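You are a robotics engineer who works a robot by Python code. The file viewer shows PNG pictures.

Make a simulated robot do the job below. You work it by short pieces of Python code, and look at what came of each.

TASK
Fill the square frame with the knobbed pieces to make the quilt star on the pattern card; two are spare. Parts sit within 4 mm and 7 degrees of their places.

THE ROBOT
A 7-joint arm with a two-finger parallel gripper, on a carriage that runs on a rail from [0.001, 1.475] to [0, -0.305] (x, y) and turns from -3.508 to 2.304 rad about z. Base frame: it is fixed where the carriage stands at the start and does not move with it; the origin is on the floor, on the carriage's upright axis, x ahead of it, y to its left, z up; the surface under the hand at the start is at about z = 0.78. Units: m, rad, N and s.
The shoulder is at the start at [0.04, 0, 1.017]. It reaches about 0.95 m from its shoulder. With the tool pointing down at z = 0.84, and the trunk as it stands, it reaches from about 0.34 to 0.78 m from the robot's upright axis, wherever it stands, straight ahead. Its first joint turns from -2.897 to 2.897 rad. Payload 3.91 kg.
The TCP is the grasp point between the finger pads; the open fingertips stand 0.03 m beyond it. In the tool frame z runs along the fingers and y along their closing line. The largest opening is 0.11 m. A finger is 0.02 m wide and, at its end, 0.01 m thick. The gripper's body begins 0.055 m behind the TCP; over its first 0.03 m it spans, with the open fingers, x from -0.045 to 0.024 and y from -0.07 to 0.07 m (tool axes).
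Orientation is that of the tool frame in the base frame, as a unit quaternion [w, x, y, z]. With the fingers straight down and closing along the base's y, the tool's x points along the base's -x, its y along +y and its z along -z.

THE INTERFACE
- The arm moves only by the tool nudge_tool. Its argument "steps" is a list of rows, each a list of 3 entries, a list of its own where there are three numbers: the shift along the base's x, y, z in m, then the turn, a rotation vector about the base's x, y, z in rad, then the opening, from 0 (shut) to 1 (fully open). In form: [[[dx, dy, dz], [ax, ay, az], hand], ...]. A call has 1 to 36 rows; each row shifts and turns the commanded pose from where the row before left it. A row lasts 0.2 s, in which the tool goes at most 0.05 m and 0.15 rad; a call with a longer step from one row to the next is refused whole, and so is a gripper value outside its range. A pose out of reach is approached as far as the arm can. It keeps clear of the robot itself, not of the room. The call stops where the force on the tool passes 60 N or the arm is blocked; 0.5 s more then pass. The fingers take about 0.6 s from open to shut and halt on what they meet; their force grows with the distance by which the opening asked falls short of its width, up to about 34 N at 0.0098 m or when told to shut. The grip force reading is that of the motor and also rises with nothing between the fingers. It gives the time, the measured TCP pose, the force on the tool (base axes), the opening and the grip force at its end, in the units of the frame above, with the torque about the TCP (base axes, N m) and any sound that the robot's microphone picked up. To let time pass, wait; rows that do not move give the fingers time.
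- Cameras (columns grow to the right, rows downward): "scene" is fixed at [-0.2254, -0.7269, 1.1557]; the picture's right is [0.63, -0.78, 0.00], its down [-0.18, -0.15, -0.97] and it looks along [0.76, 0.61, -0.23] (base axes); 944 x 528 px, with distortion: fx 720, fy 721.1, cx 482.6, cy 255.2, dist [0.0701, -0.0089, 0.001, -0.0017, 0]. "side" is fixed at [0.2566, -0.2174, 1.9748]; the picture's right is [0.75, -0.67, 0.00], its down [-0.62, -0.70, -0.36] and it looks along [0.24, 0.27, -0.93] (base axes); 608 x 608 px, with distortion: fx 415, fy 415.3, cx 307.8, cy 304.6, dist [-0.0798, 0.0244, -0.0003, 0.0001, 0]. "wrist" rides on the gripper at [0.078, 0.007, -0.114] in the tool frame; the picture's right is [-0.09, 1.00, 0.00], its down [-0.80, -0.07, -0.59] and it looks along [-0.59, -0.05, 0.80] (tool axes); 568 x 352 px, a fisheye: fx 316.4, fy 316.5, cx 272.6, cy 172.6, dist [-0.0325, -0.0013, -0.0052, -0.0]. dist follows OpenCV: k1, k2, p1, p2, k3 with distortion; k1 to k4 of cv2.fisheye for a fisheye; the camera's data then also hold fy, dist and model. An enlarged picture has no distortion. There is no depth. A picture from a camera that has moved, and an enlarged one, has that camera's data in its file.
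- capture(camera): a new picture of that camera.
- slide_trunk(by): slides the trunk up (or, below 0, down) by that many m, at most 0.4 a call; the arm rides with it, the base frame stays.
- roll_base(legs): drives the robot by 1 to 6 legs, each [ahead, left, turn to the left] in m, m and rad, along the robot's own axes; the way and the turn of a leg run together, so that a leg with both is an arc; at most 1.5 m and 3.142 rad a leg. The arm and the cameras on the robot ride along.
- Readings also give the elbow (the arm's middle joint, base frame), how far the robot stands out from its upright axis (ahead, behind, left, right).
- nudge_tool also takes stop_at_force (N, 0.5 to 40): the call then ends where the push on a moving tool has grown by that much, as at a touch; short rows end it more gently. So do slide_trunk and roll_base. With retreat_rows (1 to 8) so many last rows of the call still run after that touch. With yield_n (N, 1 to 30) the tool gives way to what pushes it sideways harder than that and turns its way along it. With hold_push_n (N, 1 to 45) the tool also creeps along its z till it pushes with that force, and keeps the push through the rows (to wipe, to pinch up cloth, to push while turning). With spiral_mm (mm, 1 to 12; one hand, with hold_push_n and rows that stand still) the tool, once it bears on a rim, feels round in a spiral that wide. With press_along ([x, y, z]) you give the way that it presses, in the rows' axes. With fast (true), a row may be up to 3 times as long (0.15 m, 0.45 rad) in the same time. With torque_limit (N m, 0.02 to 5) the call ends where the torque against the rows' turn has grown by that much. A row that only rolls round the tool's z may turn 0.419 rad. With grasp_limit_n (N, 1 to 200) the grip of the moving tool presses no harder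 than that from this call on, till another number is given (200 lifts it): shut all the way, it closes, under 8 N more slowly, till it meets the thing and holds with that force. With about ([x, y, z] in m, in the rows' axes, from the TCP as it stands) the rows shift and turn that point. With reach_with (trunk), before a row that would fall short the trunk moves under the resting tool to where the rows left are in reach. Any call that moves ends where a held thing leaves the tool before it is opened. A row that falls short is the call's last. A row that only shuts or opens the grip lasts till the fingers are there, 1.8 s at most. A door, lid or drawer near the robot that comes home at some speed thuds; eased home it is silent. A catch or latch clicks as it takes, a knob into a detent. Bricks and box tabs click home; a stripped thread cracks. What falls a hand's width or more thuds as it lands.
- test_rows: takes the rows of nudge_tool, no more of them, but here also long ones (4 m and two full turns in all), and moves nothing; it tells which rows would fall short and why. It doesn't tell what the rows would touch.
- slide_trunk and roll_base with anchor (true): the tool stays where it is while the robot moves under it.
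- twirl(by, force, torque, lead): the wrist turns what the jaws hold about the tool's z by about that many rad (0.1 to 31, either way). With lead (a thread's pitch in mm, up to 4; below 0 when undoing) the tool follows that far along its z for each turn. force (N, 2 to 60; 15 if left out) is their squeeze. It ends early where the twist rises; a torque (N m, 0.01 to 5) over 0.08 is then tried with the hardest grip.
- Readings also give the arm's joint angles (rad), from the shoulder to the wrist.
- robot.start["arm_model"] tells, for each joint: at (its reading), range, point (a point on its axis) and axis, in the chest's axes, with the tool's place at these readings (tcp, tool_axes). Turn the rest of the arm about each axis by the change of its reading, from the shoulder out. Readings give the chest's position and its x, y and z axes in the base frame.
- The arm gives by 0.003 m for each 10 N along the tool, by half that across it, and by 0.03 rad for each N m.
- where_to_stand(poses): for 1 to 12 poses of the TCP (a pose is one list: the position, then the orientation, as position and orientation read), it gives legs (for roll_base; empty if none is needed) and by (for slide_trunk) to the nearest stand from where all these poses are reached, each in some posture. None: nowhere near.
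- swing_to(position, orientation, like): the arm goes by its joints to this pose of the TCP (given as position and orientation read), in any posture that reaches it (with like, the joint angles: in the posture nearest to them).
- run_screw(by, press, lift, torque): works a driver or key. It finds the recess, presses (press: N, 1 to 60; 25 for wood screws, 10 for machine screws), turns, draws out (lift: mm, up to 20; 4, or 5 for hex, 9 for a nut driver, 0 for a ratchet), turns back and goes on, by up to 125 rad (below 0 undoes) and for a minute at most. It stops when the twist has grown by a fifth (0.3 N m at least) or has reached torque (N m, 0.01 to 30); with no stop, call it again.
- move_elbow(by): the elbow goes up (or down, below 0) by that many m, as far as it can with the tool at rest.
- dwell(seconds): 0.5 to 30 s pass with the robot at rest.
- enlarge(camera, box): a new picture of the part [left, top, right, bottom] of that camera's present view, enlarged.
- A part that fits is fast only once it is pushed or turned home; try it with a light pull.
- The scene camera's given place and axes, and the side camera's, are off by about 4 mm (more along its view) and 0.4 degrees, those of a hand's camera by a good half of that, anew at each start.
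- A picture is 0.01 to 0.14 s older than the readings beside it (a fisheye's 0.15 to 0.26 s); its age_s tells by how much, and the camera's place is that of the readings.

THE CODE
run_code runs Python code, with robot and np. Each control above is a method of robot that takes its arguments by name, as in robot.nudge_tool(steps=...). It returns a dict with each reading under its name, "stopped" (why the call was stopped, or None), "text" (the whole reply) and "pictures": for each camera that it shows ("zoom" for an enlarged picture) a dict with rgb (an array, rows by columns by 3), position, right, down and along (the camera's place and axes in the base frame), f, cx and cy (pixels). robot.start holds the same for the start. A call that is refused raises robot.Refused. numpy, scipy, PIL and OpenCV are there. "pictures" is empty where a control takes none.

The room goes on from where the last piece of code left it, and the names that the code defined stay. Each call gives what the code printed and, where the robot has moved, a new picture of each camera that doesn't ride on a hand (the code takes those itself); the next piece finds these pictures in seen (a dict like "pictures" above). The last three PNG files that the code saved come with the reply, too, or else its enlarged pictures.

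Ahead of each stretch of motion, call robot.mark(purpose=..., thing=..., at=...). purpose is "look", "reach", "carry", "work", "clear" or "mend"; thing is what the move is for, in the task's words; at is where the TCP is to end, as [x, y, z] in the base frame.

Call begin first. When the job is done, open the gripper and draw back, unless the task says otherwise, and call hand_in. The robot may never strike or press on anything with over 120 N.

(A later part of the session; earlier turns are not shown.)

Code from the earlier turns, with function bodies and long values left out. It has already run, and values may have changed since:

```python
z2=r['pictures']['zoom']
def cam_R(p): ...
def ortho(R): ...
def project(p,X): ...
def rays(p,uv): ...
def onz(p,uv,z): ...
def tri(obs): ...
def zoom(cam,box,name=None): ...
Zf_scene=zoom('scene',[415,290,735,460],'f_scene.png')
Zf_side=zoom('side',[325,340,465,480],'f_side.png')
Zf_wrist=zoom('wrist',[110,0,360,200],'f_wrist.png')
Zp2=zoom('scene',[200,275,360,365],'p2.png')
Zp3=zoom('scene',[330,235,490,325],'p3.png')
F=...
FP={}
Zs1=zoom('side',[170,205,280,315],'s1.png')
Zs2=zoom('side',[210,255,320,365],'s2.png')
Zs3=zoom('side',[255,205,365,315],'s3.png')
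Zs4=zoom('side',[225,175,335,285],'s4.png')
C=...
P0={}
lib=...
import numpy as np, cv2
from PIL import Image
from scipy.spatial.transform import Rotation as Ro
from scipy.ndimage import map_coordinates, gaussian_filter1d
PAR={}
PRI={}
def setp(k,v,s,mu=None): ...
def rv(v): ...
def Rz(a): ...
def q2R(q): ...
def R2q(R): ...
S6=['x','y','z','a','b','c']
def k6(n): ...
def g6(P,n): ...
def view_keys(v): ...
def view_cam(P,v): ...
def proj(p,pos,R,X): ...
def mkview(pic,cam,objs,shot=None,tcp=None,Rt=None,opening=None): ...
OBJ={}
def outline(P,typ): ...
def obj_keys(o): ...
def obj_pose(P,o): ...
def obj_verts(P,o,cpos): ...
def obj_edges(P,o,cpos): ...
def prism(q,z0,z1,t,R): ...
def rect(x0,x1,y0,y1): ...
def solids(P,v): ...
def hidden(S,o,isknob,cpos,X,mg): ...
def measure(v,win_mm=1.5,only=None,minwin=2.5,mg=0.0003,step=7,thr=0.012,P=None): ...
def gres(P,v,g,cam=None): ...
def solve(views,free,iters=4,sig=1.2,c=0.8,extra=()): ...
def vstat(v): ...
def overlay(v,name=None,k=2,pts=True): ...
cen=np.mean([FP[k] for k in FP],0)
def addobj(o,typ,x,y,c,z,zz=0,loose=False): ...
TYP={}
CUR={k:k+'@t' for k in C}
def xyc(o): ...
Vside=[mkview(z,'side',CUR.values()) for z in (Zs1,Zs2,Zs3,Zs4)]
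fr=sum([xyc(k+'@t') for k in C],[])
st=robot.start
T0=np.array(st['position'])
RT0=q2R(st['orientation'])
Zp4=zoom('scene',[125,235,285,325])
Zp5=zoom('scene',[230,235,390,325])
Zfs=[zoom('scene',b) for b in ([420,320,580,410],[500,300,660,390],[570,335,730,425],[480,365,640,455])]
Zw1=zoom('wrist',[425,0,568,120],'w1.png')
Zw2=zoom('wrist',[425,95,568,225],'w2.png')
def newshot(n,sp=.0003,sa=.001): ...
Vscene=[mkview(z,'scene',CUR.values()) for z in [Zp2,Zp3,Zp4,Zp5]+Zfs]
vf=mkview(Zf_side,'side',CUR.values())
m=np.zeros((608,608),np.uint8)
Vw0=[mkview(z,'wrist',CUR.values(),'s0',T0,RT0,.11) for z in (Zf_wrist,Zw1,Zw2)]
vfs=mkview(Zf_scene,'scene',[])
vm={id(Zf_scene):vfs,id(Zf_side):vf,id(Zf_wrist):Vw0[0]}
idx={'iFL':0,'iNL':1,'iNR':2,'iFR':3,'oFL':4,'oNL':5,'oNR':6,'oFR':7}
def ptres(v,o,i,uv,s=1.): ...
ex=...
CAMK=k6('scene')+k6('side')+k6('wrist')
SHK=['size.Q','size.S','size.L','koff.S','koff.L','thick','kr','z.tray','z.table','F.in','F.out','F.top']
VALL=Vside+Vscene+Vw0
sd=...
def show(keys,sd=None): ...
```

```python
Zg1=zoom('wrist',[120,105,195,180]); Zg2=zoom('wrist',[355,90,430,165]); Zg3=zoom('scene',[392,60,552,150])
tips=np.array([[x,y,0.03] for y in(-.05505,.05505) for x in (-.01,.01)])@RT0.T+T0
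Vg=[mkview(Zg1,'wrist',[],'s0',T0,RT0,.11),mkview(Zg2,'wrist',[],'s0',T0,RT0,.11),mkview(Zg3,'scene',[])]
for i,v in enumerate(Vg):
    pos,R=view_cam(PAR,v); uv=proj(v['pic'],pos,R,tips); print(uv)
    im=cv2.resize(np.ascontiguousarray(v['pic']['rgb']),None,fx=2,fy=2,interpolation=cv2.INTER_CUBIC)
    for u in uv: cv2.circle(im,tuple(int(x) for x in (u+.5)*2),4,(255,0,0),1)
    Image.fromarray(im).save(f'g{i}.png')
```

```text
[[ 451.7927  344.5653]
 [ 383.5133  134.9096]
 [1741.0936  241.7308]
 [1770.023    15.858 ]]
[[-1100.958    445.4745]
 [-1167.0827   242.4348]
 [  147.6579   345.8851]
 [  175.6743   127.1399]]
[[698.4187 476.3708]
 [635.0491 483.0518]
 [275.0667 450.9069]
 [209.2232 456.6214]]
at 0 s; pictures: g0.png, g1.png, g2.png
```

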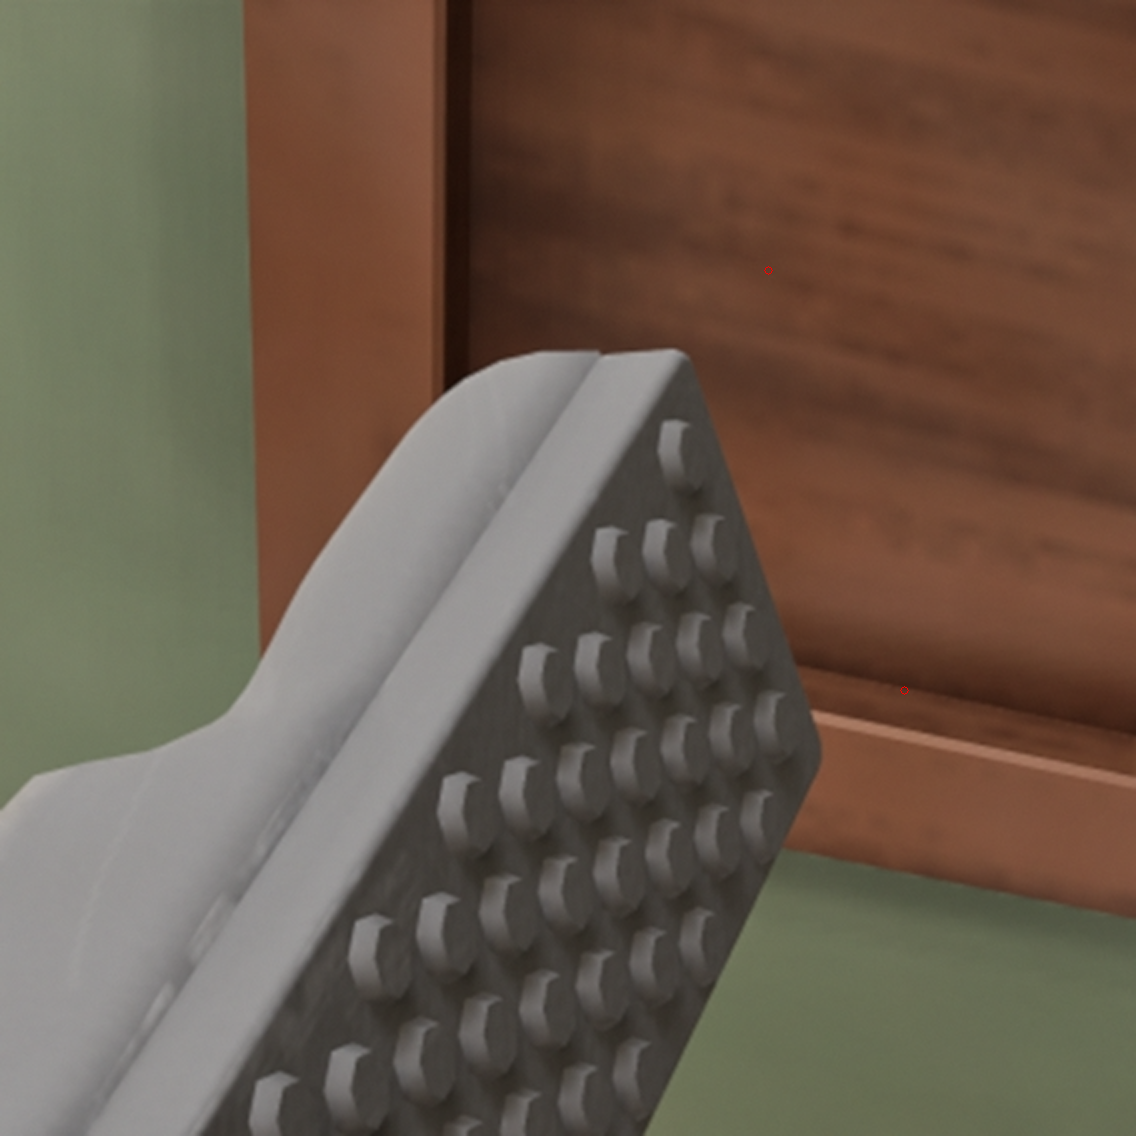

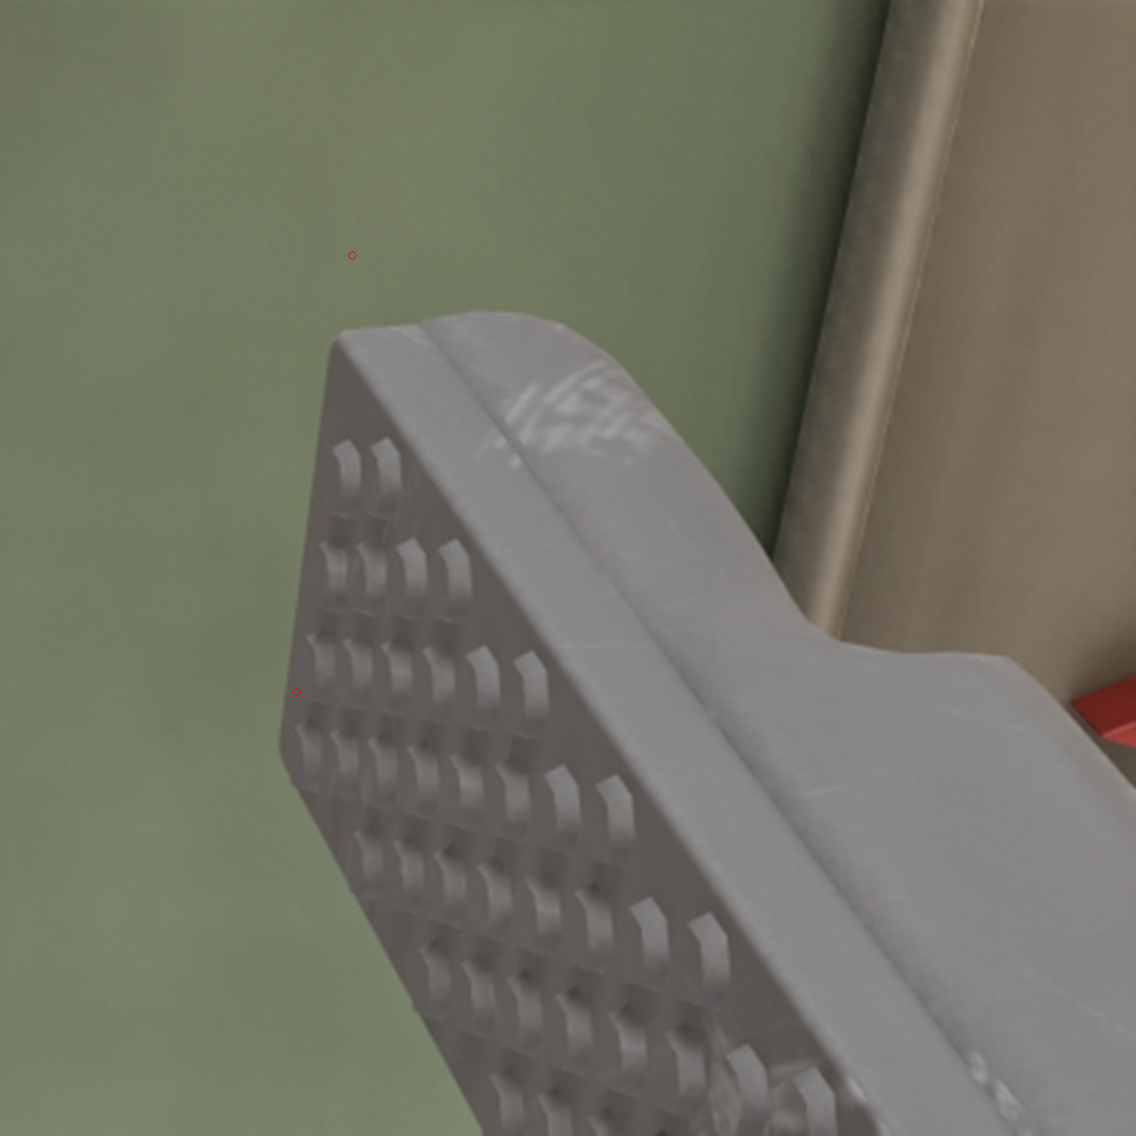

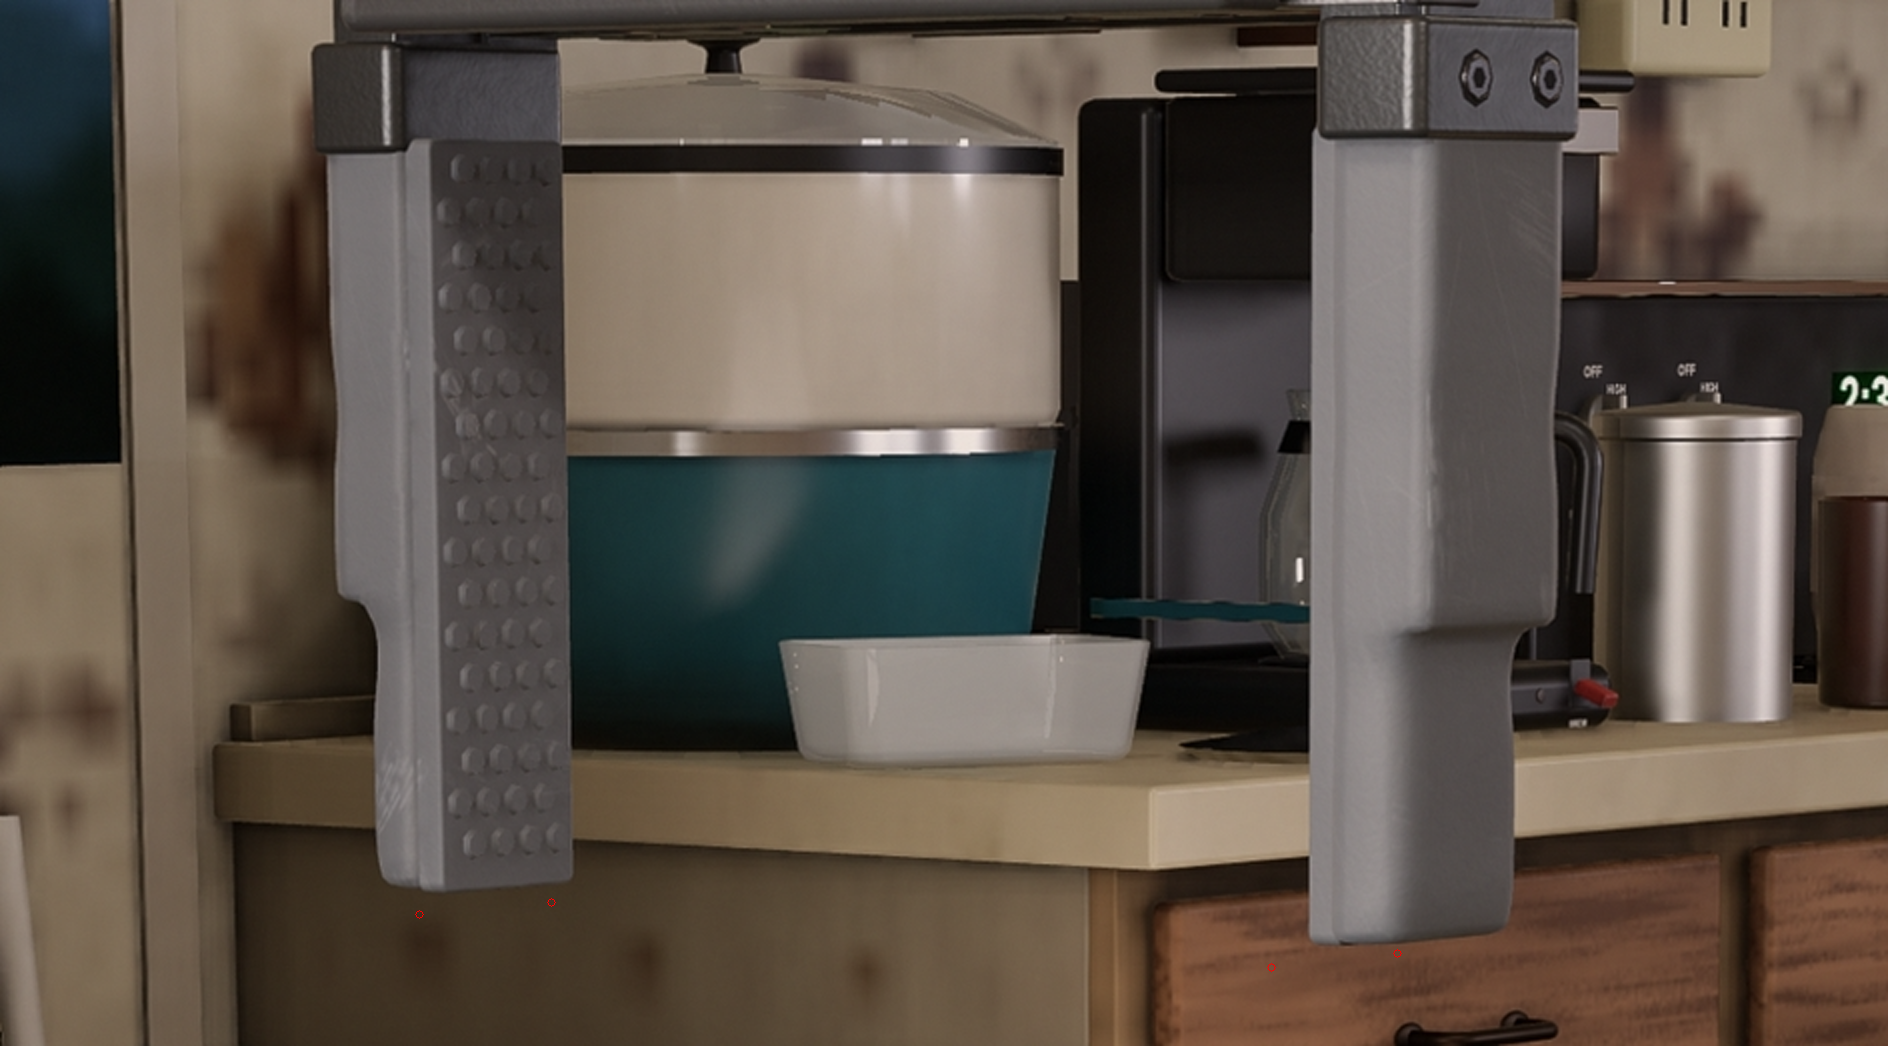

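```python
setp('tip.w',.01,.0004); setp('tip.h',.056,.001); setp('tip.z',.03,.003)
def tipres(v,sx,sy,uv,s):
    def fn(P):
        e=g6(P,'s0'); X=T0+e[:3]+rv(e[3:])@RT0@np.array([sx*P['tip.w'],sy*P['tip.h'],P['tip.z']])
        pos,R=view_cam(P,v); return (proj(v['pic'],pos,R,X[None])[0]-uv)/s
    return (list(dict.fromkeys(view_keys(v)+k6('s0')+['tip.w','tip.h','tip.z'])),fn)
EXT=[tipres(Vg[0],1,-1,(343.5,173),2),tipres(Vg[0],-1,-1,(412,379.5),2),tipres(Vg[1],1,1,(166,165.5),2),tipres(Vg[1],-1,1,(138,378),2),
tipres(Vg[2],1,-1,(654.5,472.5),1),tipres(Vg[2],-1,1,(286.5,440.5),1),tipres(Vg[2],1,1,(220.5,446),1)]
TIPK=['tip.w','tip.h','tip.z']
for wmm in (1.5,0.8):
    for v in VALL: measure(v,wmm)
    sd=solve(VALL,fr+CAMK+xyc('F0')+SHK+TIPK+k6('s0'),iters=3,extra=EXT)
print([vstat(v) for v in VALL]); print(np.array([f(PAR) for k,f in EXT]).T)
show(SHK+xyc('F0')+CAMK+TIPK,sd)
overlay(Vscene[6],'o1.png');overlay(Vscene[5],'o2.png');overlay(Vscene[7],'o3.png');
RD=np.diag([-1.,1,-1])
for lean in (0,10,15,20,25):
    R=rv([0,-np.radians(lean),0])@RD
    print(lean,R[:,2],robot.where_to_stand(poses=[[PAR['Y2@t.x']+.0045-.02*R[0,2],PAR['Y2@t.y'],.825]+[float(x) for x in R2q(R)]])['text'])
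```

```text
[(855, 0.28), (723, 0.33), (753, 0.23), (843, 0.23), (314, 0.52), (1192, 0.4), (693, 0.46), (930, 0.37), (1345, 0.41), (212, 0.76), (202, 0.84), (201, 4.14), (124, 0.49), (311, 0.41), (468, 0.26), (695, 0.28)]
[[-0.1868  0.7286 -0.3447 -0.0686  0.6688 -0.8915  0.0103]
 [-0.0388 -0.3851 -0.4863  0.6677 -0.3821  0.0294  0.0101]]
{'size.Q': ((54.01), 0.16), 'size.S': ((75.52), 0.23), 'size.L': ((107.78), 0.32), 'koff.S': ((3.16), 0.07), 'koff.L': ((4.47), 0.11), 'thick': ((9.42), 0.04), 'kr': ((6.15), 0.03), 'z.tray': ((788.99), 1.82), 'z.table': ((782.9), 1.82), 'F.in': ((221.2), 0.61), 'F.out': ((264.47), 0.74), 'F.top': ((812.47), 1.79), 'F0.x': ((516.99), 0.48), 'F0.y': ((-261.78), 0.45), 'F0.c': ((-344.87), 1.53), 'scene.x': ((-0.79), 1.3), 'scene.y': ((2.55), 1.6), 'scene.z': ((6.57), 2.36), 'scene.a': ((0.05), 0.23), 'scene.b': ((-0.6), 1.44), 'scene.c': ((2.02), 0.37), 'side.x': ((-0.23), 1.48), 'side.y': ((-3.79), 1.67), 'side.z': ((2.46), 2.77), 'side.a': ((-3.64), 1.3), 'side.b': ((-3.77), 1.26), 'side.c': ((5.02), 1.43), 'wrist.x': ((0.2), 0.22), 'wrist.y': ((-0.88), 0.96), 'wrist.z': ((-1.47), 1.36), 'wrist.a': ((-0.47), 1.18), 'wrist.b': ((-0.57), 1.19), 'wrist.c': ((1.9), 1.08), 'tip.w': ((9.89), 0.09), 'tip.h': ((55.98), 0.19), 'tip.z': ((28.2), 1.59)}
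0 [ 0.  0. -1.] legs: None
by: None
10 [ 0.1736  0.     -0.9848] legs: None
by: None
15 [ 0.2588  0.     -0.9659] legs: None
by: None
20 [ 0.342   0.     -0.9397] legs: None
by: None
25 [ 0.4226  0.     -0.9063] legs: [[0.0001, 0.2996, 0.0]]
by: 0.0
at 0 s; pictures: scene, side, o1.png, o2.png, o3.png
```

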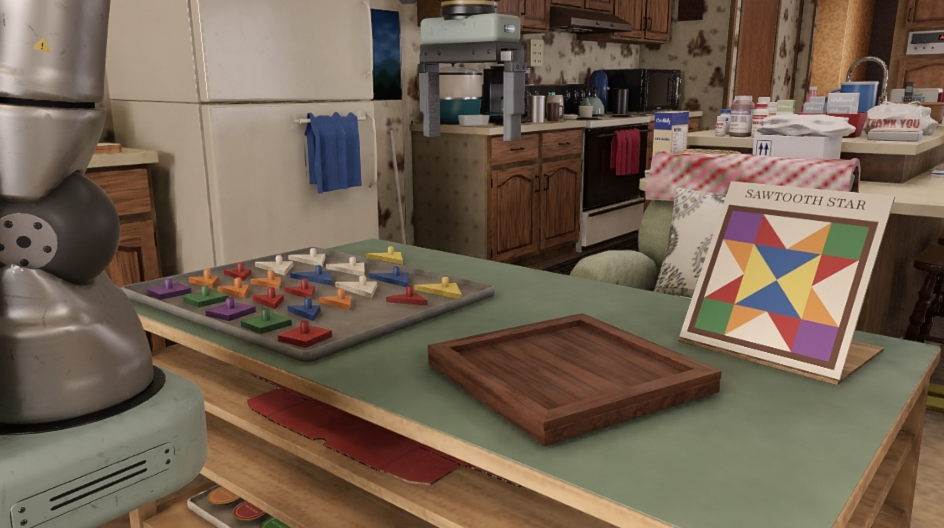

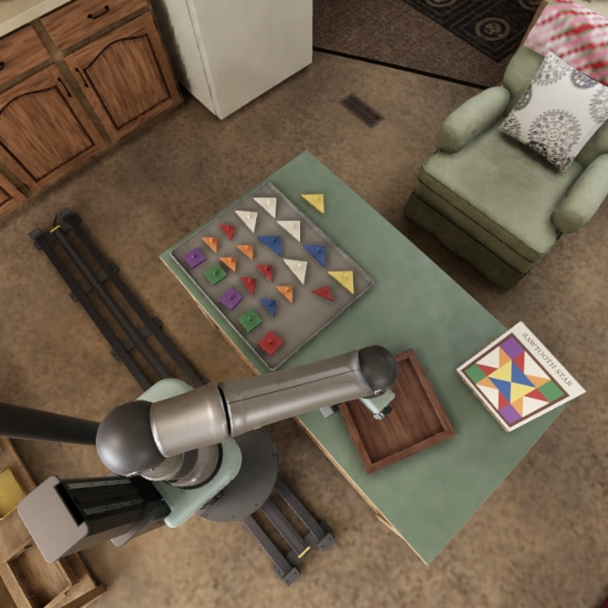

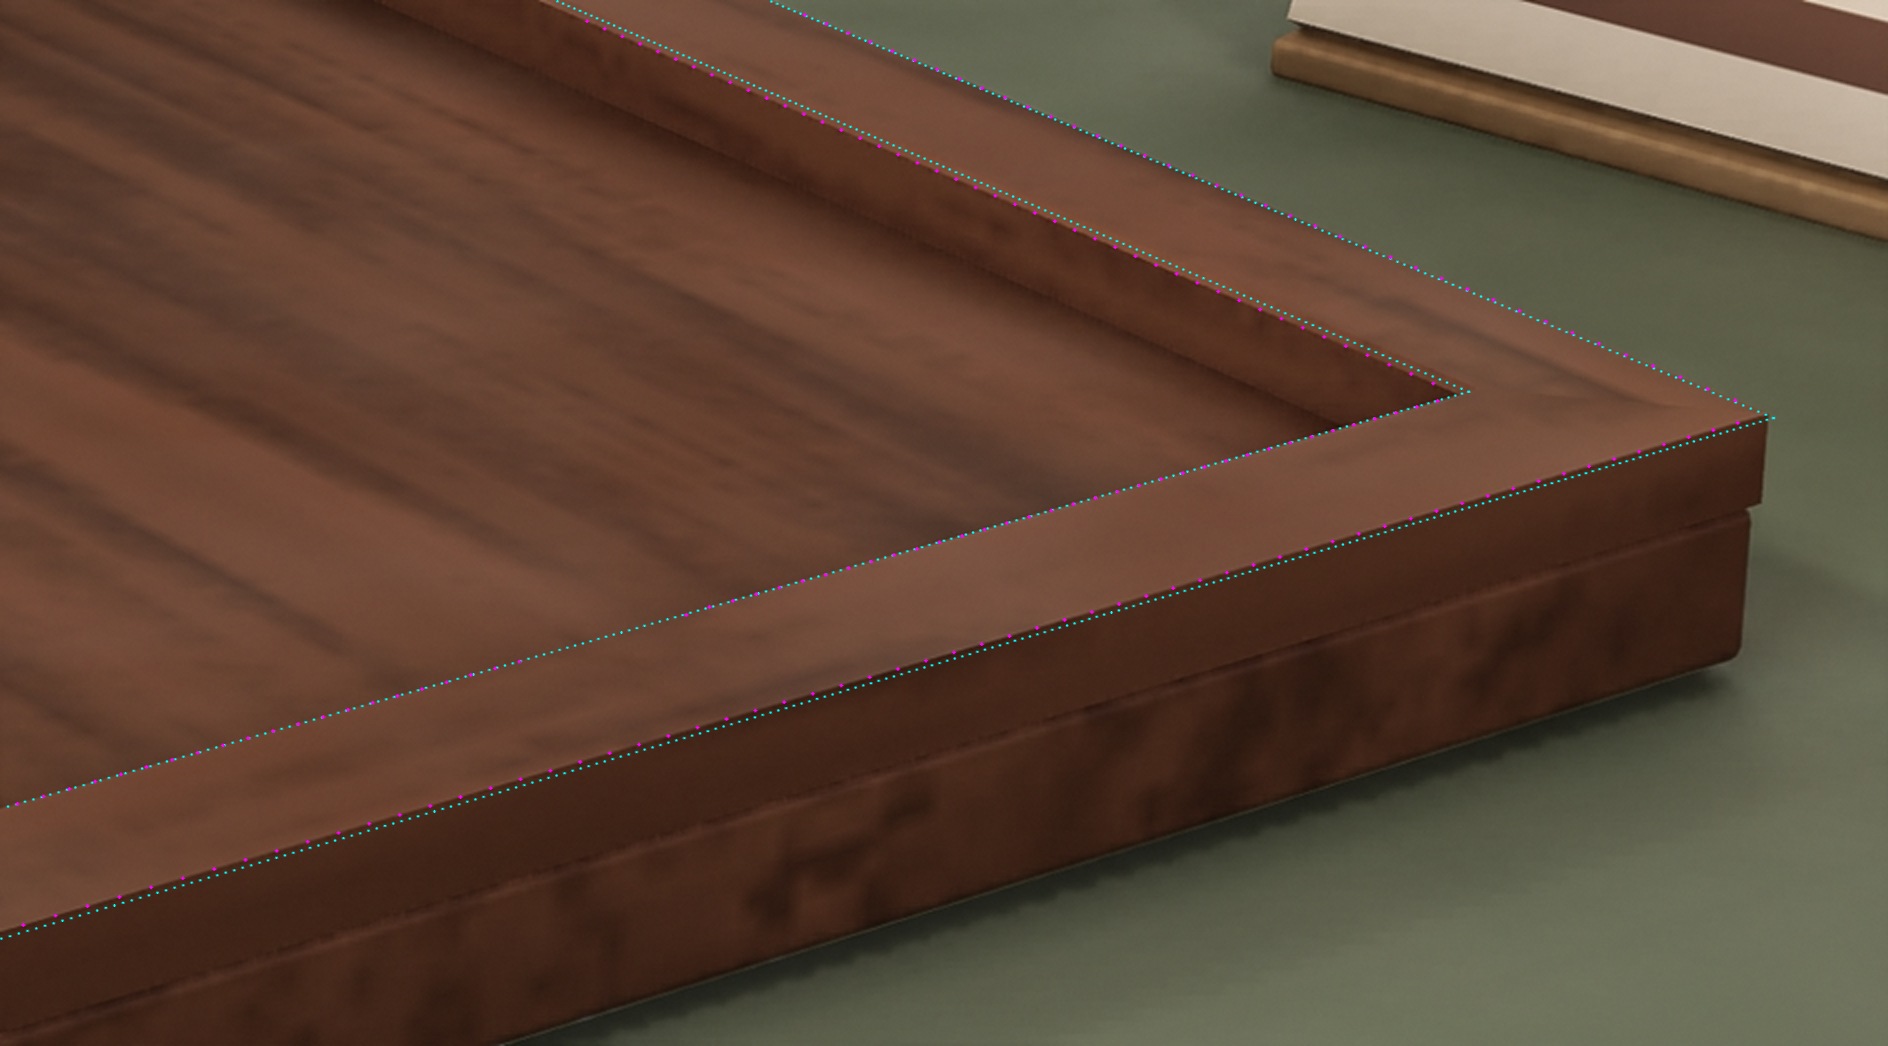

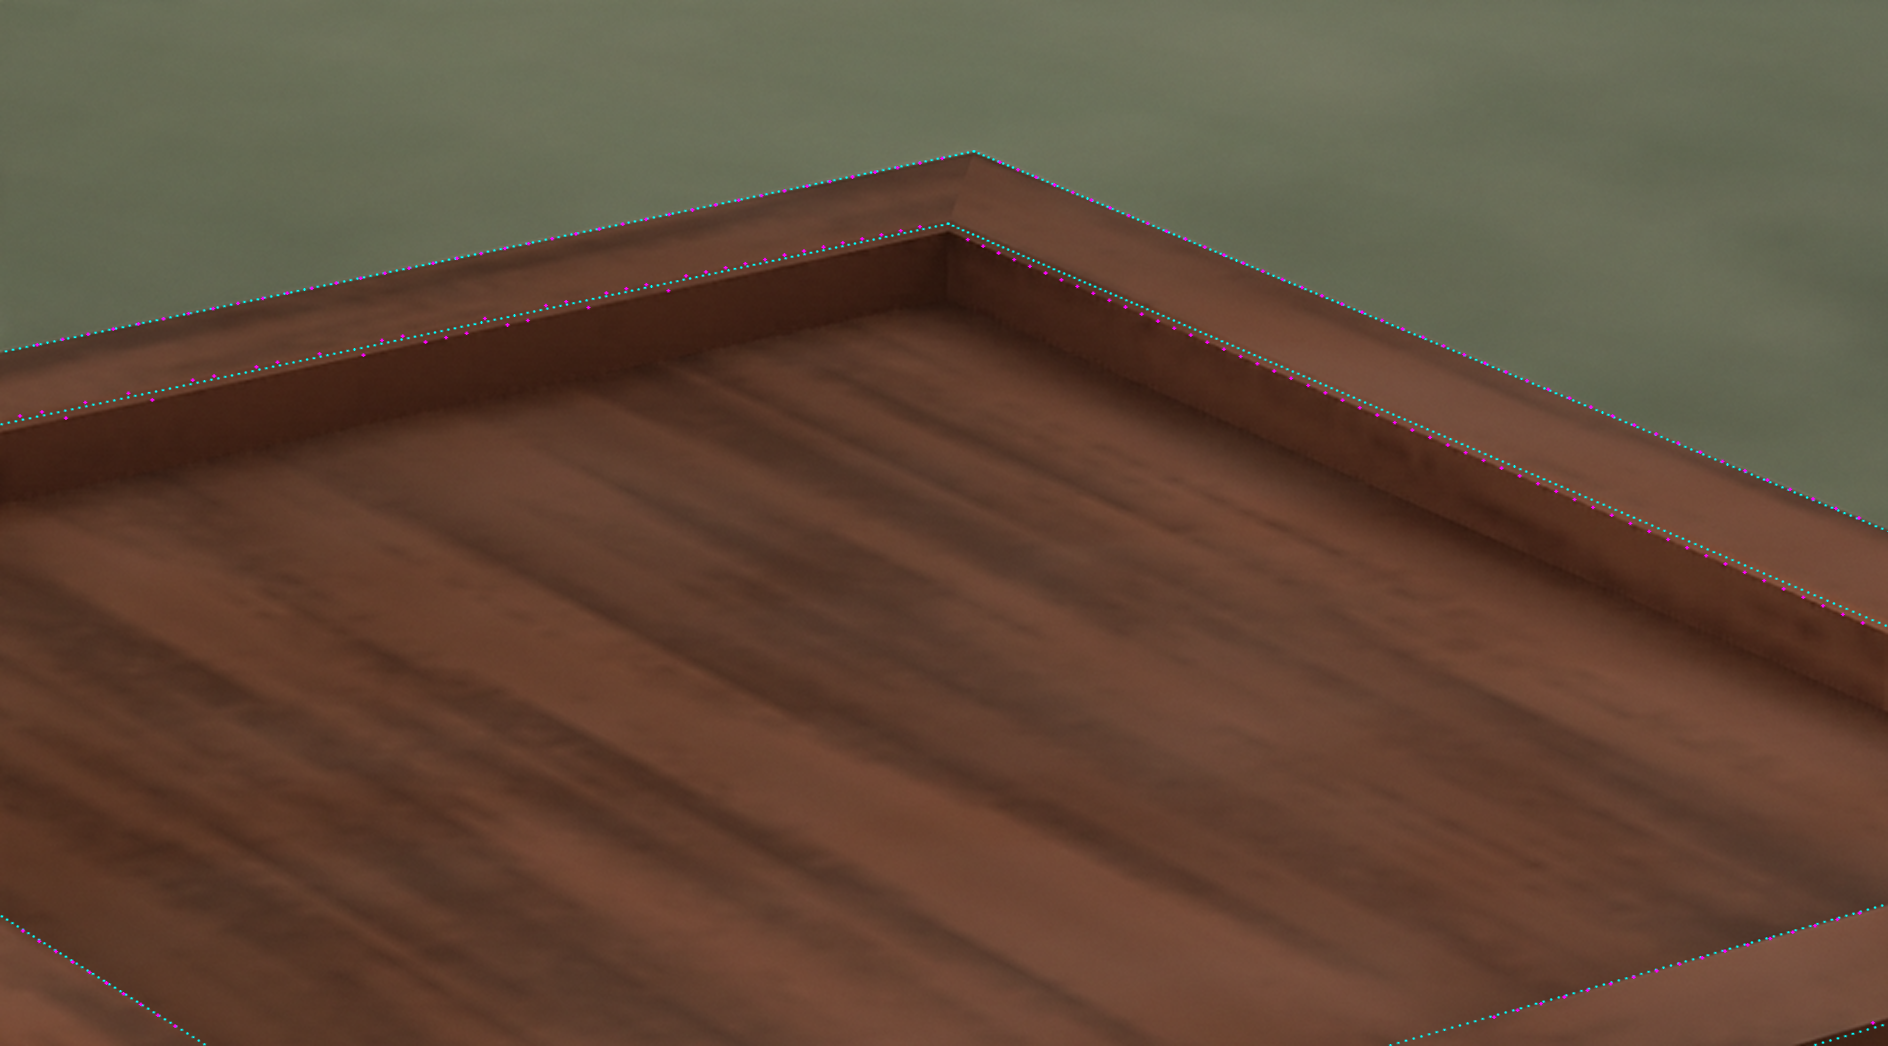

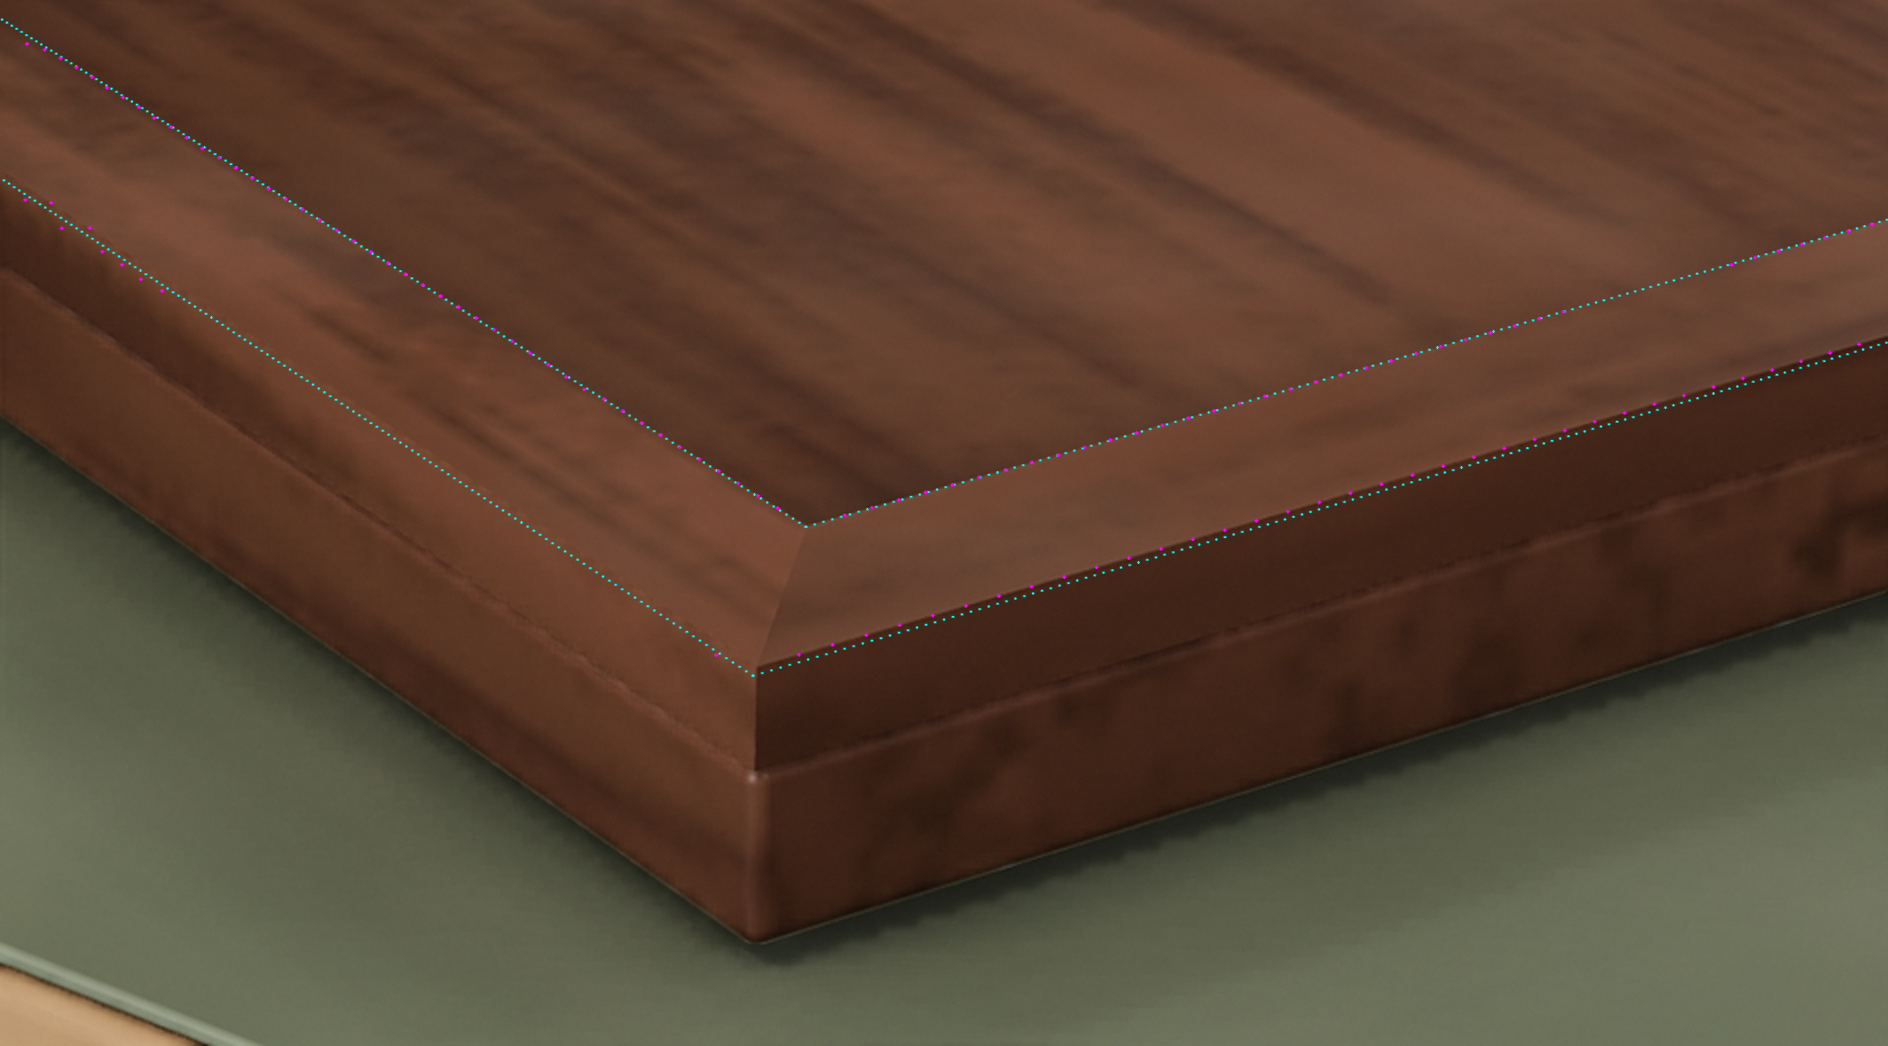

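```python
lib=lib.replace("'F.in','F.out','F.top','F.floor']","'F.in','F.out','F.top','F.floor','F.cw','F.ch']")
lib=lib.replace("V=np.r_[np.c_[q*P['F.in'],np.full(4,P['F.top'])],np.c_[q*P['F.out'],np.full(4,P['F.top'])],np.c_[q*P['F.in'],np.full(4,P['F.floor'])]]",
"V=np.r_[np.c_[q*P['F.in'],np.full(4,P['F.top']-P['F.ch'])],np.c_[q*P['F.out'],np.full(4,P['F.top'])],np.c_[q*P['F.in'],np.full(4,P['F.floor'])],np.c_[q*(P['F.in']+2*P['F.cw']),np.full(4,P['F.top'])]]")
lib=lib.replace("E.append((i,j,1.0 if f>0 else 0.5)); E.append((4+i,4+j,0.7 if facing(4+i,4+j)<0 else 0.3))",
"""c=cpos-(V[i]+V[j])/2; up=c[2]/np.linalg.norm(c)
            if f>0 and up/f<0.85*P['F.ch']/P['F.cw']: E.append((12+i,12+j,0.8))
            elif f>0: E.append((i,j,0.7))
            else: E.append((i,j,0.6))
            fo=facing(4+i,4+j)
            if fo<0 or fo>0.3: E.append((4+i,4+j,1.0 if fo<0 else 0.4))""")
lib=lib.replace("for k in range(4): S.append((o,'t',)+prism(rect(a,b,-b,b),0.78,P['F.top'],t,R@Rz(k*np.pi/2)))",
"""for k in range(4):
                S.append((o,'t',)+prism(rect(a,b,-b,b),0.78,P['F.top']-P['F.ch'],t,R@Rz(k*np.pi/2)))
                S.append((o,'t',)+prism(rect(a+P['F.cw'],b,-b,b),0.78,P['F.top'],t,R@Rz(k*np.pi/2)))""")
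lib=lib.replace("PAR={}; PRI={}\n","").replace("OBJ={}\n","")
exec(lib)
setp('F.cw',.0012,.001); setp('F.ch',.0012,.001); PAR['F.top']+=.0006
SHK+=['F.cw','F.ch']
EXT2=[ptres(Vscene[5],'F0',8,np.array([474,150.5]),1.5)]
for wmm in (1,0.7,0.6):
    for v in VALL: measure(v,wmm)
    sd=solve(VALL,fr+CAMK+xyc('F0')+SHK+TIPK+k6('s0')+['F.floor'],iters=3,extra=EXT+EXT2)
print([vstat(v) for v in VALL]); print(np.array([f(PAR) for k,f in EXT+EXT2]).T)
show(SHK+['F.floor']+xyc('F0')+CAMK+TIPK,sd)
AM=robot.start['arm_model']
def fk(q,chest=(0,0,1.0174)):
    R=np.eye(3); t=np.zeros(3); J=[]
    for i in range(7):
        a=np.array(AM['axis'][i]); a=a/np.linalg.norm(a); p=np.array(AM['point'][i]); J.append((R@a,R@p+t+chest))
        Ri=rv(a*(q[i]-AM['at'][i])); t=t+R@(p-Ri@p); R=R@Ri
    return R@np.array(AM['tcp'])+t+chest,R@np.array(AM['tool_axes']).T,J
p,R,J=fk(np.zeros(7)); print(p,R); [print(j) for j in J]
for k in C: print(k,round(PAR[k+'@t.x'],4),round(PAR[k+'@t.y'],4),round(np.degrees(PAR[k+'@t.c']),2))
print(robot.test_rows(steps=[[[0.344,0.1798,-0.287],[0,0,0],1]]+[[[0.005,0,0],[0,0,0],1]]*8)['text'])
```

```text
[(854, 0.29), (722, 0.33), (752, 0.24), (843, 0.25), (271, 0.38), (1190, 0.41), (693, 0.47), (928, 0.39), (1343, 0.41), (230, 0.24), (209, 0.19), (203, 0.17), (132, 0.28), (249, 0.26), (464, 0.26), (692, 0.28)]
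[[-0.3672  0.5931 -0.0914  0.1458  0.2033 -0.5711  0.5246 -0.8511]
 [ 0.1867 -0.2193 -0.6566  0.4063 -0.3919  0.186   0.1172 -0.0052]]
{'size.Q': ((54.07), 0.16), 'size.S': ((75.62), 0.23), 'size.L': ((107.96), 0.32), 'koff.S': ((3.16), 0.07), 'koff.L': ((4.52), 0.11), 'thick': ((9.42), 0.04), 'kr': ((6.15), 0.03), 'z.tray': ((789.31), 1.71), 'z.table': ((783.23), 1.72), 'F.in': ((221.15), 0.62), 'F.out': ((263.58), 0.71), 'F.top': ((812.96), 1.68), 'F.cw': ((0.65), 0.12), 'F.ch': ((1.19), 0.06), 'F.floor': ((802.3), 1.73), 'F0.x': ((517.61), 0.47), 'F0.y': ((-261.45), 0.44), 'F0.c': ((-344.64), 1.51), 'scene.x': ((-0.75), 1.3), 'scene.y': ((2.7), 1.52), 'scene.z': ((6.88), 2.34), 'scene.a': ((0.61), 0.21), 'scene.b': ((-0.66), 1.43), 'scene.c': ((2.03), 0.37), 'side.x': ((0.11), 1.46), 'side.y': ((0.02), 1.58), 'side.z': ((2.51), 2.76), 'side.a': ((0.06), 1.2), 'side.b': ((-3.99), 1.23), 'side.c': ((4.88), 1.42), 'wrist.x': ((-0.0), 0.22), 'wrist.y': ((-0.92), 0.92), 'wrist.z': ((-1.19), 1.31), 'wrist.a': ((-1.27), 1.17), 'wrist.b': ((0.41), 1.18), 'wrist.c': ((2.64), 1.07), 'tip.w': ((9.85), 0.09), 'tip.h': ((55.84), 0.18), 'tip.z': ((27.94), 1.52)}
[0.0399 0.     1.9623] [[ 1.      0.0001 -0.0001]
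 [-0.0001  1.      0.    ]
 [ 0.0001 -0.      1.    ]]
(array([ 0.,  0., -1.]), array([0.04  , 0.    , 0.8574]))
(array([0., 1., 0.]), array([0.04  , 0.    , 1.0174]))
(array([-0.0001,  0.    ,  1.    ]), array([ 0.04  , -0.    ,  1.1314]))
(array([-0.0001,  1.    ,  0.    ]), array([0.0778, 0.    , 1.3974]))
(array([-0.0001, -0.    ,  1.    ]), array([ 0.04  , -0.    ,  1.5125]))
(array([0., 1., 0.]), array([ 0.04  , -0.    ,  1.7573]))
(array([-0.0001,  0.    ,  1.    ]), array([0.04  , 0.    , 1.8273]))
Y2 0.8287 0.3878 3.76
W1 0.6979 0.4832 1.72
W2 0.614 0.4838 -3.7
W3 0.6977 0.3594 3.35
W4 0.6137 0.2364 -5.2
B1 0.6138 0.359 6.66
B2 0.6974 0.2358 -1.09
Y1 0.6973 0.1119 3.86
r1 0.5354 0.4938 -5.35
r2 0.5351 0.2979 0.39
r3 0.4672 0.2984 -6.88
r4 0.6189 0.12 22.26
o1 0.4676 0.4936 1.85
o2 0.5353 0.3954 7.1
o3 0.4674 0.3957 4.34
o4 0.5351 0.2001 2.55
bs 0.4671 0.2004 -4.83
P1 0.3937 0.4876 -5.2
G1 0.4085 0.3959 -3.47
P2 0.3934 0.2981 8.11
G2 0.3933 0.2033 -2.89
Rs 0.3932 0.1085 8.6
would fall short: row 5, 6, 7, 8, 9 (row 5: the arm is stretched; short by 0.006 m and 0.0 rad; no clear posture reaches the last pose from here; it does with the tool turned by [0.0, -0.524, 0.0] rad about the base axes; with reach_with the robot looks for a place from which the rows are in reach)
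at 0 s; pictures: scene, side
```

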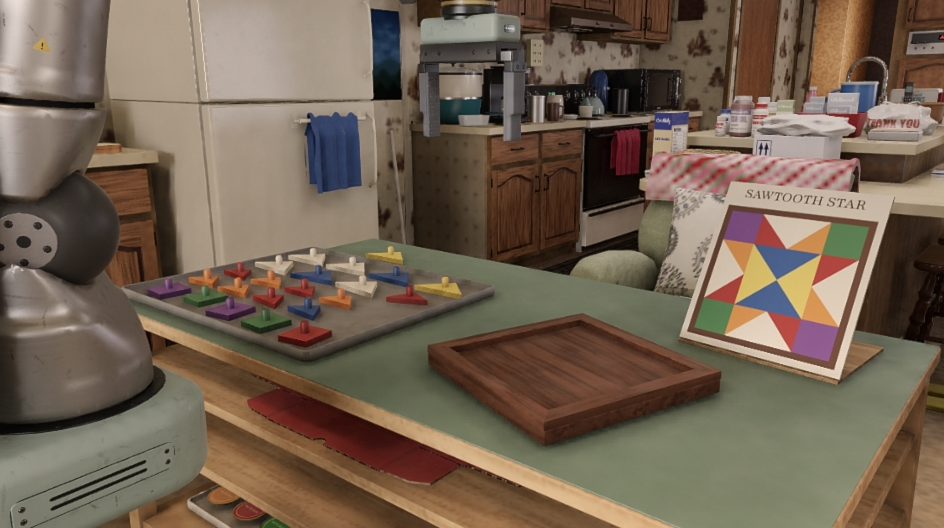

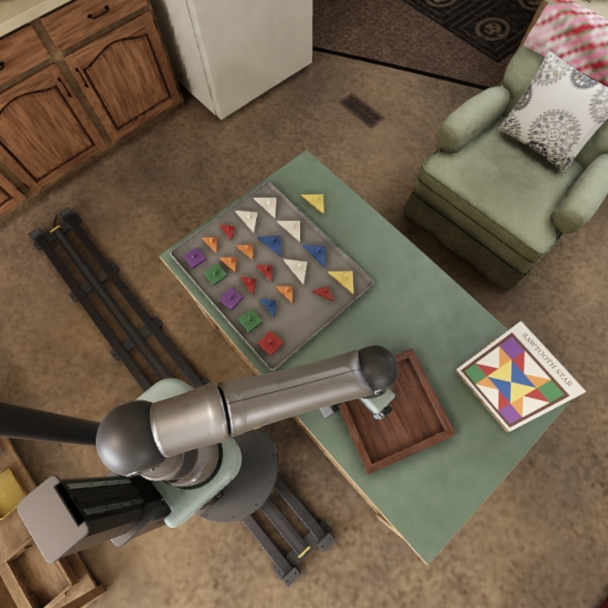

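```python
A_=0.055
def tri_target(Rv,P1,P2):
    Rv,P1,P2=[np.array(x,float)*A_ for x in (Rv,P1,P2)]; m=(P1+P2)/2; d=Rv-m
    return (m+d*(np.sqrt(2)-1),np.arctan2(d[1],d[0]))   # knob place (incentre), heading
TG={}
for i,sn in enumerate(['far','right','near','left']):
    Q=Rz(-i*np.pi/2)[:2,:2]; f=lambda *a:[Q@np.array(x) for x in a]
    TG['red '+sn]=tri_target(*f((1,1),(2,1),(1,0))); TG['orange '+sn]=tri_target(*f((1,-1),(2,-1),(1,0)))
    TG['white '+sn]=tri_target(*f((1,0),(2,1),(2,-1))); TG[('blue ' if i%2==0 else 'yellow ')+sn]=tri_target(*f((0,0),(1,1),(1,-1)))
for n,u in {'purple FL':(1.5,1.5),'green FR':(1.5,-1.5),'green NL':(-1.5,1.5),'purple NR':(-1.5,-1.5)}.items(): TG[n]=(np.array(u)*A_,0.)
NAME={'G':'green square piece','P':'purple square piece','W':'large white triangle piece','B':'large blue triangle piece','Y':'large yellow triangle piece','r':'small red triangle piece','o':'small orange triangle piece'}
def wrap(a,p=2*np.pi): return (a+p/2)%p-p/2
def knob_pose(o):
    t,R=obj_pose(PAR,o); return t+R@np.array([PAR['koff.'+OBJ[o]['typ']],0,0]),R
def target_pose(tn,off=(0,0)):
    t,R=obj_pose(PAR,CUR['F']); u,h=TG[tn]; p=t+R@np.r_[u+np.array(off),0]; p[2]=PAR['F.floor']+PAR['thick']; return p,R@Rz(h)
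class St: pass
S=St(); S.r=robot.start; S.cp=T0.copy(); S.cR=RT0.copy(); S.hand=1.0; S.n=0
def meas(): return np.array(S.r['position']),q2R(S.r['orientation'])
def rows_of(poses):
    p,R=S.cp,S.cR; rows=[]
    for (p1,R1,h) in poses:
        rows.append([[float(x) for x in p1-p],[float(x) for x in Ro.from_matrix(R1@R.T).as_rotvec()],float(h)]); p,R=p1,R1
    return rows
def run(poses,**kw):
    r=robot.nudge_tool(steps=rows_of(poses),**kw); S.r=r; S.cp,S.cR,S.hand=poses[-1][0].copy(),poses[-1][1].copy(),poses[-1][2]
    p,R=meas()
    print('t',r['time'],'rows',len(poses),'stop',r['stopped'],'pos',p,'err mm',np.round((p-S.cp)*1000,1),'mrad',np.round(Ro.from_matrix(R@S.cR.T).as_rotvec()*1000,1),'F',r['force'],'open',r['opening'],r['gripper_force'],'q',r['joint angles'])
    if r['stopped']: print(r['text'])
    return r
def yaw_of(R): return np.arctan2(-R[0,1],R[1,1])
def arc(p0,R0,p1,R1,dyaw,h0,h1,up0,up1,rad=0.05,vmax=0.047,acc=0.016,vend=0.004):
    # up, over and down on one rounded path; turn and opening change in the free part
    zt=max(p0[2]+up0,p1[2]+up1)+rad*0.8; d=p1-p0; d[2]=0; L=np.linalg.norm(d); e=d/L; rr=min(0.12,L/2); Z=np.array([0,0,1.])
    a=p0+Z*up0; b=p1+Z*up1; ca=np.r_[a[:2],zt]; cb=np.r_[b[:2],zt]; t=np.linspace(0,1,60)[1:,None]
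    bz=lambda x,y,z:(1-t)**2*x+2*t*(1-t)*y+t*t*z; ln=lambda x,y:x+(y-x)*t
    P=np.r_[p0[None],ln(p0,a),bz(a,ca,ca+e*rr),ln(ca+e*rr,cb-e*rr),bz(cb-e*rr,cb,b),ln(b,p1)]
    return timed(P,R0,R1,dyaw,h0,h1,up0+0.005,up1+0.005,vmax,acc)
def timed(P,R0,R1,dyaw,h0,h1,s0,s1,vmax=0.047,acc=0.016):
    s=np.r_[0,np.cumsum(np.linalg.norm(np.diff(P,axis=0),axis=1)+1e-9)]; Lt=s[-1]; ss=np.linspace(0,Lt,2000)
    x=np.clip((ss-s0)/(Lt-s0-s1),0,1); wv=np.clip(np.minimum(x,1-x)/0.12,0,1); w=np.cumsum(wv); w/=w[-1]
    rest=Ro.from_matrix((Rz(dyaw)@R0).T@R1).as_rotvec(); ang=np.hypot(abs(dyaw),np.linalg.norm(rest))+0.02
    v=np.minimum.reduce([np.full_like(ss,vmax),np.sqrt(2*acc*ss)+.001,np.sqrt(2*acc*0.7*(Lt-ss))+.0005,0.14/(ang*np.gradient(w,ss)+1e-9)])
    tt=np.r_[0,np.cumsum(np.diff(ss)*2/(v[1:]+v[:-1]))]; n=int(np.ceil(tt[-1])); out=[]
    for k in range(1,n+1):
        sk=np.interp(tt[-1]*k/n,tt,ss); wk=np.interp(sk,ss,w)
        out.append((np.array([np.interp(sk,s,P[:,i]) for i in range(3)]),Rz(dyaw*wk)@R0@rv(rest*wk),h0+(h1-h0)*wk))
    return out
OPEN=0.028/0.11; GZ=0.032
def sbox(X,cam='scene',hw=(80,45)):
    u=project(robot.start['pictures'][cam],X)[0]; W_,H_={'scene':(944,528),'side':(608,608)}[cam]
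    cx=np.clip(u[0],hw[0],W_-hw[0]); cy=np.clip(u[1],hw[1],H_-hw[1]); return [int(cx-hw[0]),int(cy-hw[1]),int(cx+hw[0]),int(cy+hw[1])]
def shoot(scene=True):
    S.n+=1; sh='s%d'%S.n; newshot(sh,.0004,.0015); p,R=meas(); op=S.r['opening']; objs=list(CUR.values())
    V=[mkview(zoom('wrist',b),'wrist',objs,sh,p,R,op) for b in ([185,45,365,225],[60,0,280,220],[270,0,490,220])]
    if scene: V.append(mkview(zoom('scene',sbox(p+R[:,2]*0.035)),'scene',objs,None,p,R,op))
    return sh,V
def montage(V,name,k=1,pts=False):
    ims=[overlay(v,None,k,pts) for v in V]; H=max(i.shape[0] for i in ims)
    Image.fromarray(np.hstack([np.pad(i,((0,H-i.shape[0]),(0,0),(0,0))) for i in ims])).save(name)
kp,kR=knob_pose('G2@t'); g=kp+[0,0,GZ]; hov=g+[0,0,0.03]; yaw=np.radians(0)
t=np.linspace(0,1,200)[:,None]; P=(1-t)**2*T0+2*t*(1-t)*(hov+[0,0,0.13])+t*t*hov
poses=timed(P,S.cR,Rz(yaw)@RD,yaw,1,OPEN,0,0.02)
print(robot.test_rows(steps=rows_of(poses))['text'])
robot.mark(purpose='reach',thing=NAME['G'],at=[float(x) for x in g])
r=run(poses); print(r['text'])
sh,V=shoot()
montage([V[0],V[3]],'o1.png')
```

```text
every row is in reach
t 3.3 rows 14 stop None pos [0.3926 0.2051 0.859 ] err mm [-0.7  1.8 -1.7] mrad [ 0. -6.  0.] F [-0.5, 0.2, -0.1] open 0.0268 0.0 q [-0.089, 0.456, 0.508, 2.182, -0.396, 0.59, 0.887]
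time: 3.3
position: [0.3926, 0.2051, 0.859]
orientation: [0.003, 0.0, 1.0, 0.0]
force: [-0.5, 0.2, -0.1]
ft_torque: [-0.01, 0.01, 0.0]
opening: 0.0268
gripper_force: 0.0
joint angles: [-0.089, 0.456, 0.508, 2.182, -0.396, 0.59, 0.887]
elbow: [0.2328, 0.0359, 1.3435]
joints allow a turn about the tool's z of: [3.491, -4.538]
trunk travel left (down, up): [-0.462, 0.128]
robot x, y, heading: [0.0008, 0.0049, -0.002]
stands out: [0.45, 0.209, 1.685, 0.515]
chest position: [-0.0004, 0.0001, 1.0173]
chest axes: [[1.0, 0.0, 0.0], [0.0, 1.0, 0.0], [0.0, 0.0, 1.0]]
at 3 s; pictures: scene, side, o1.png
```

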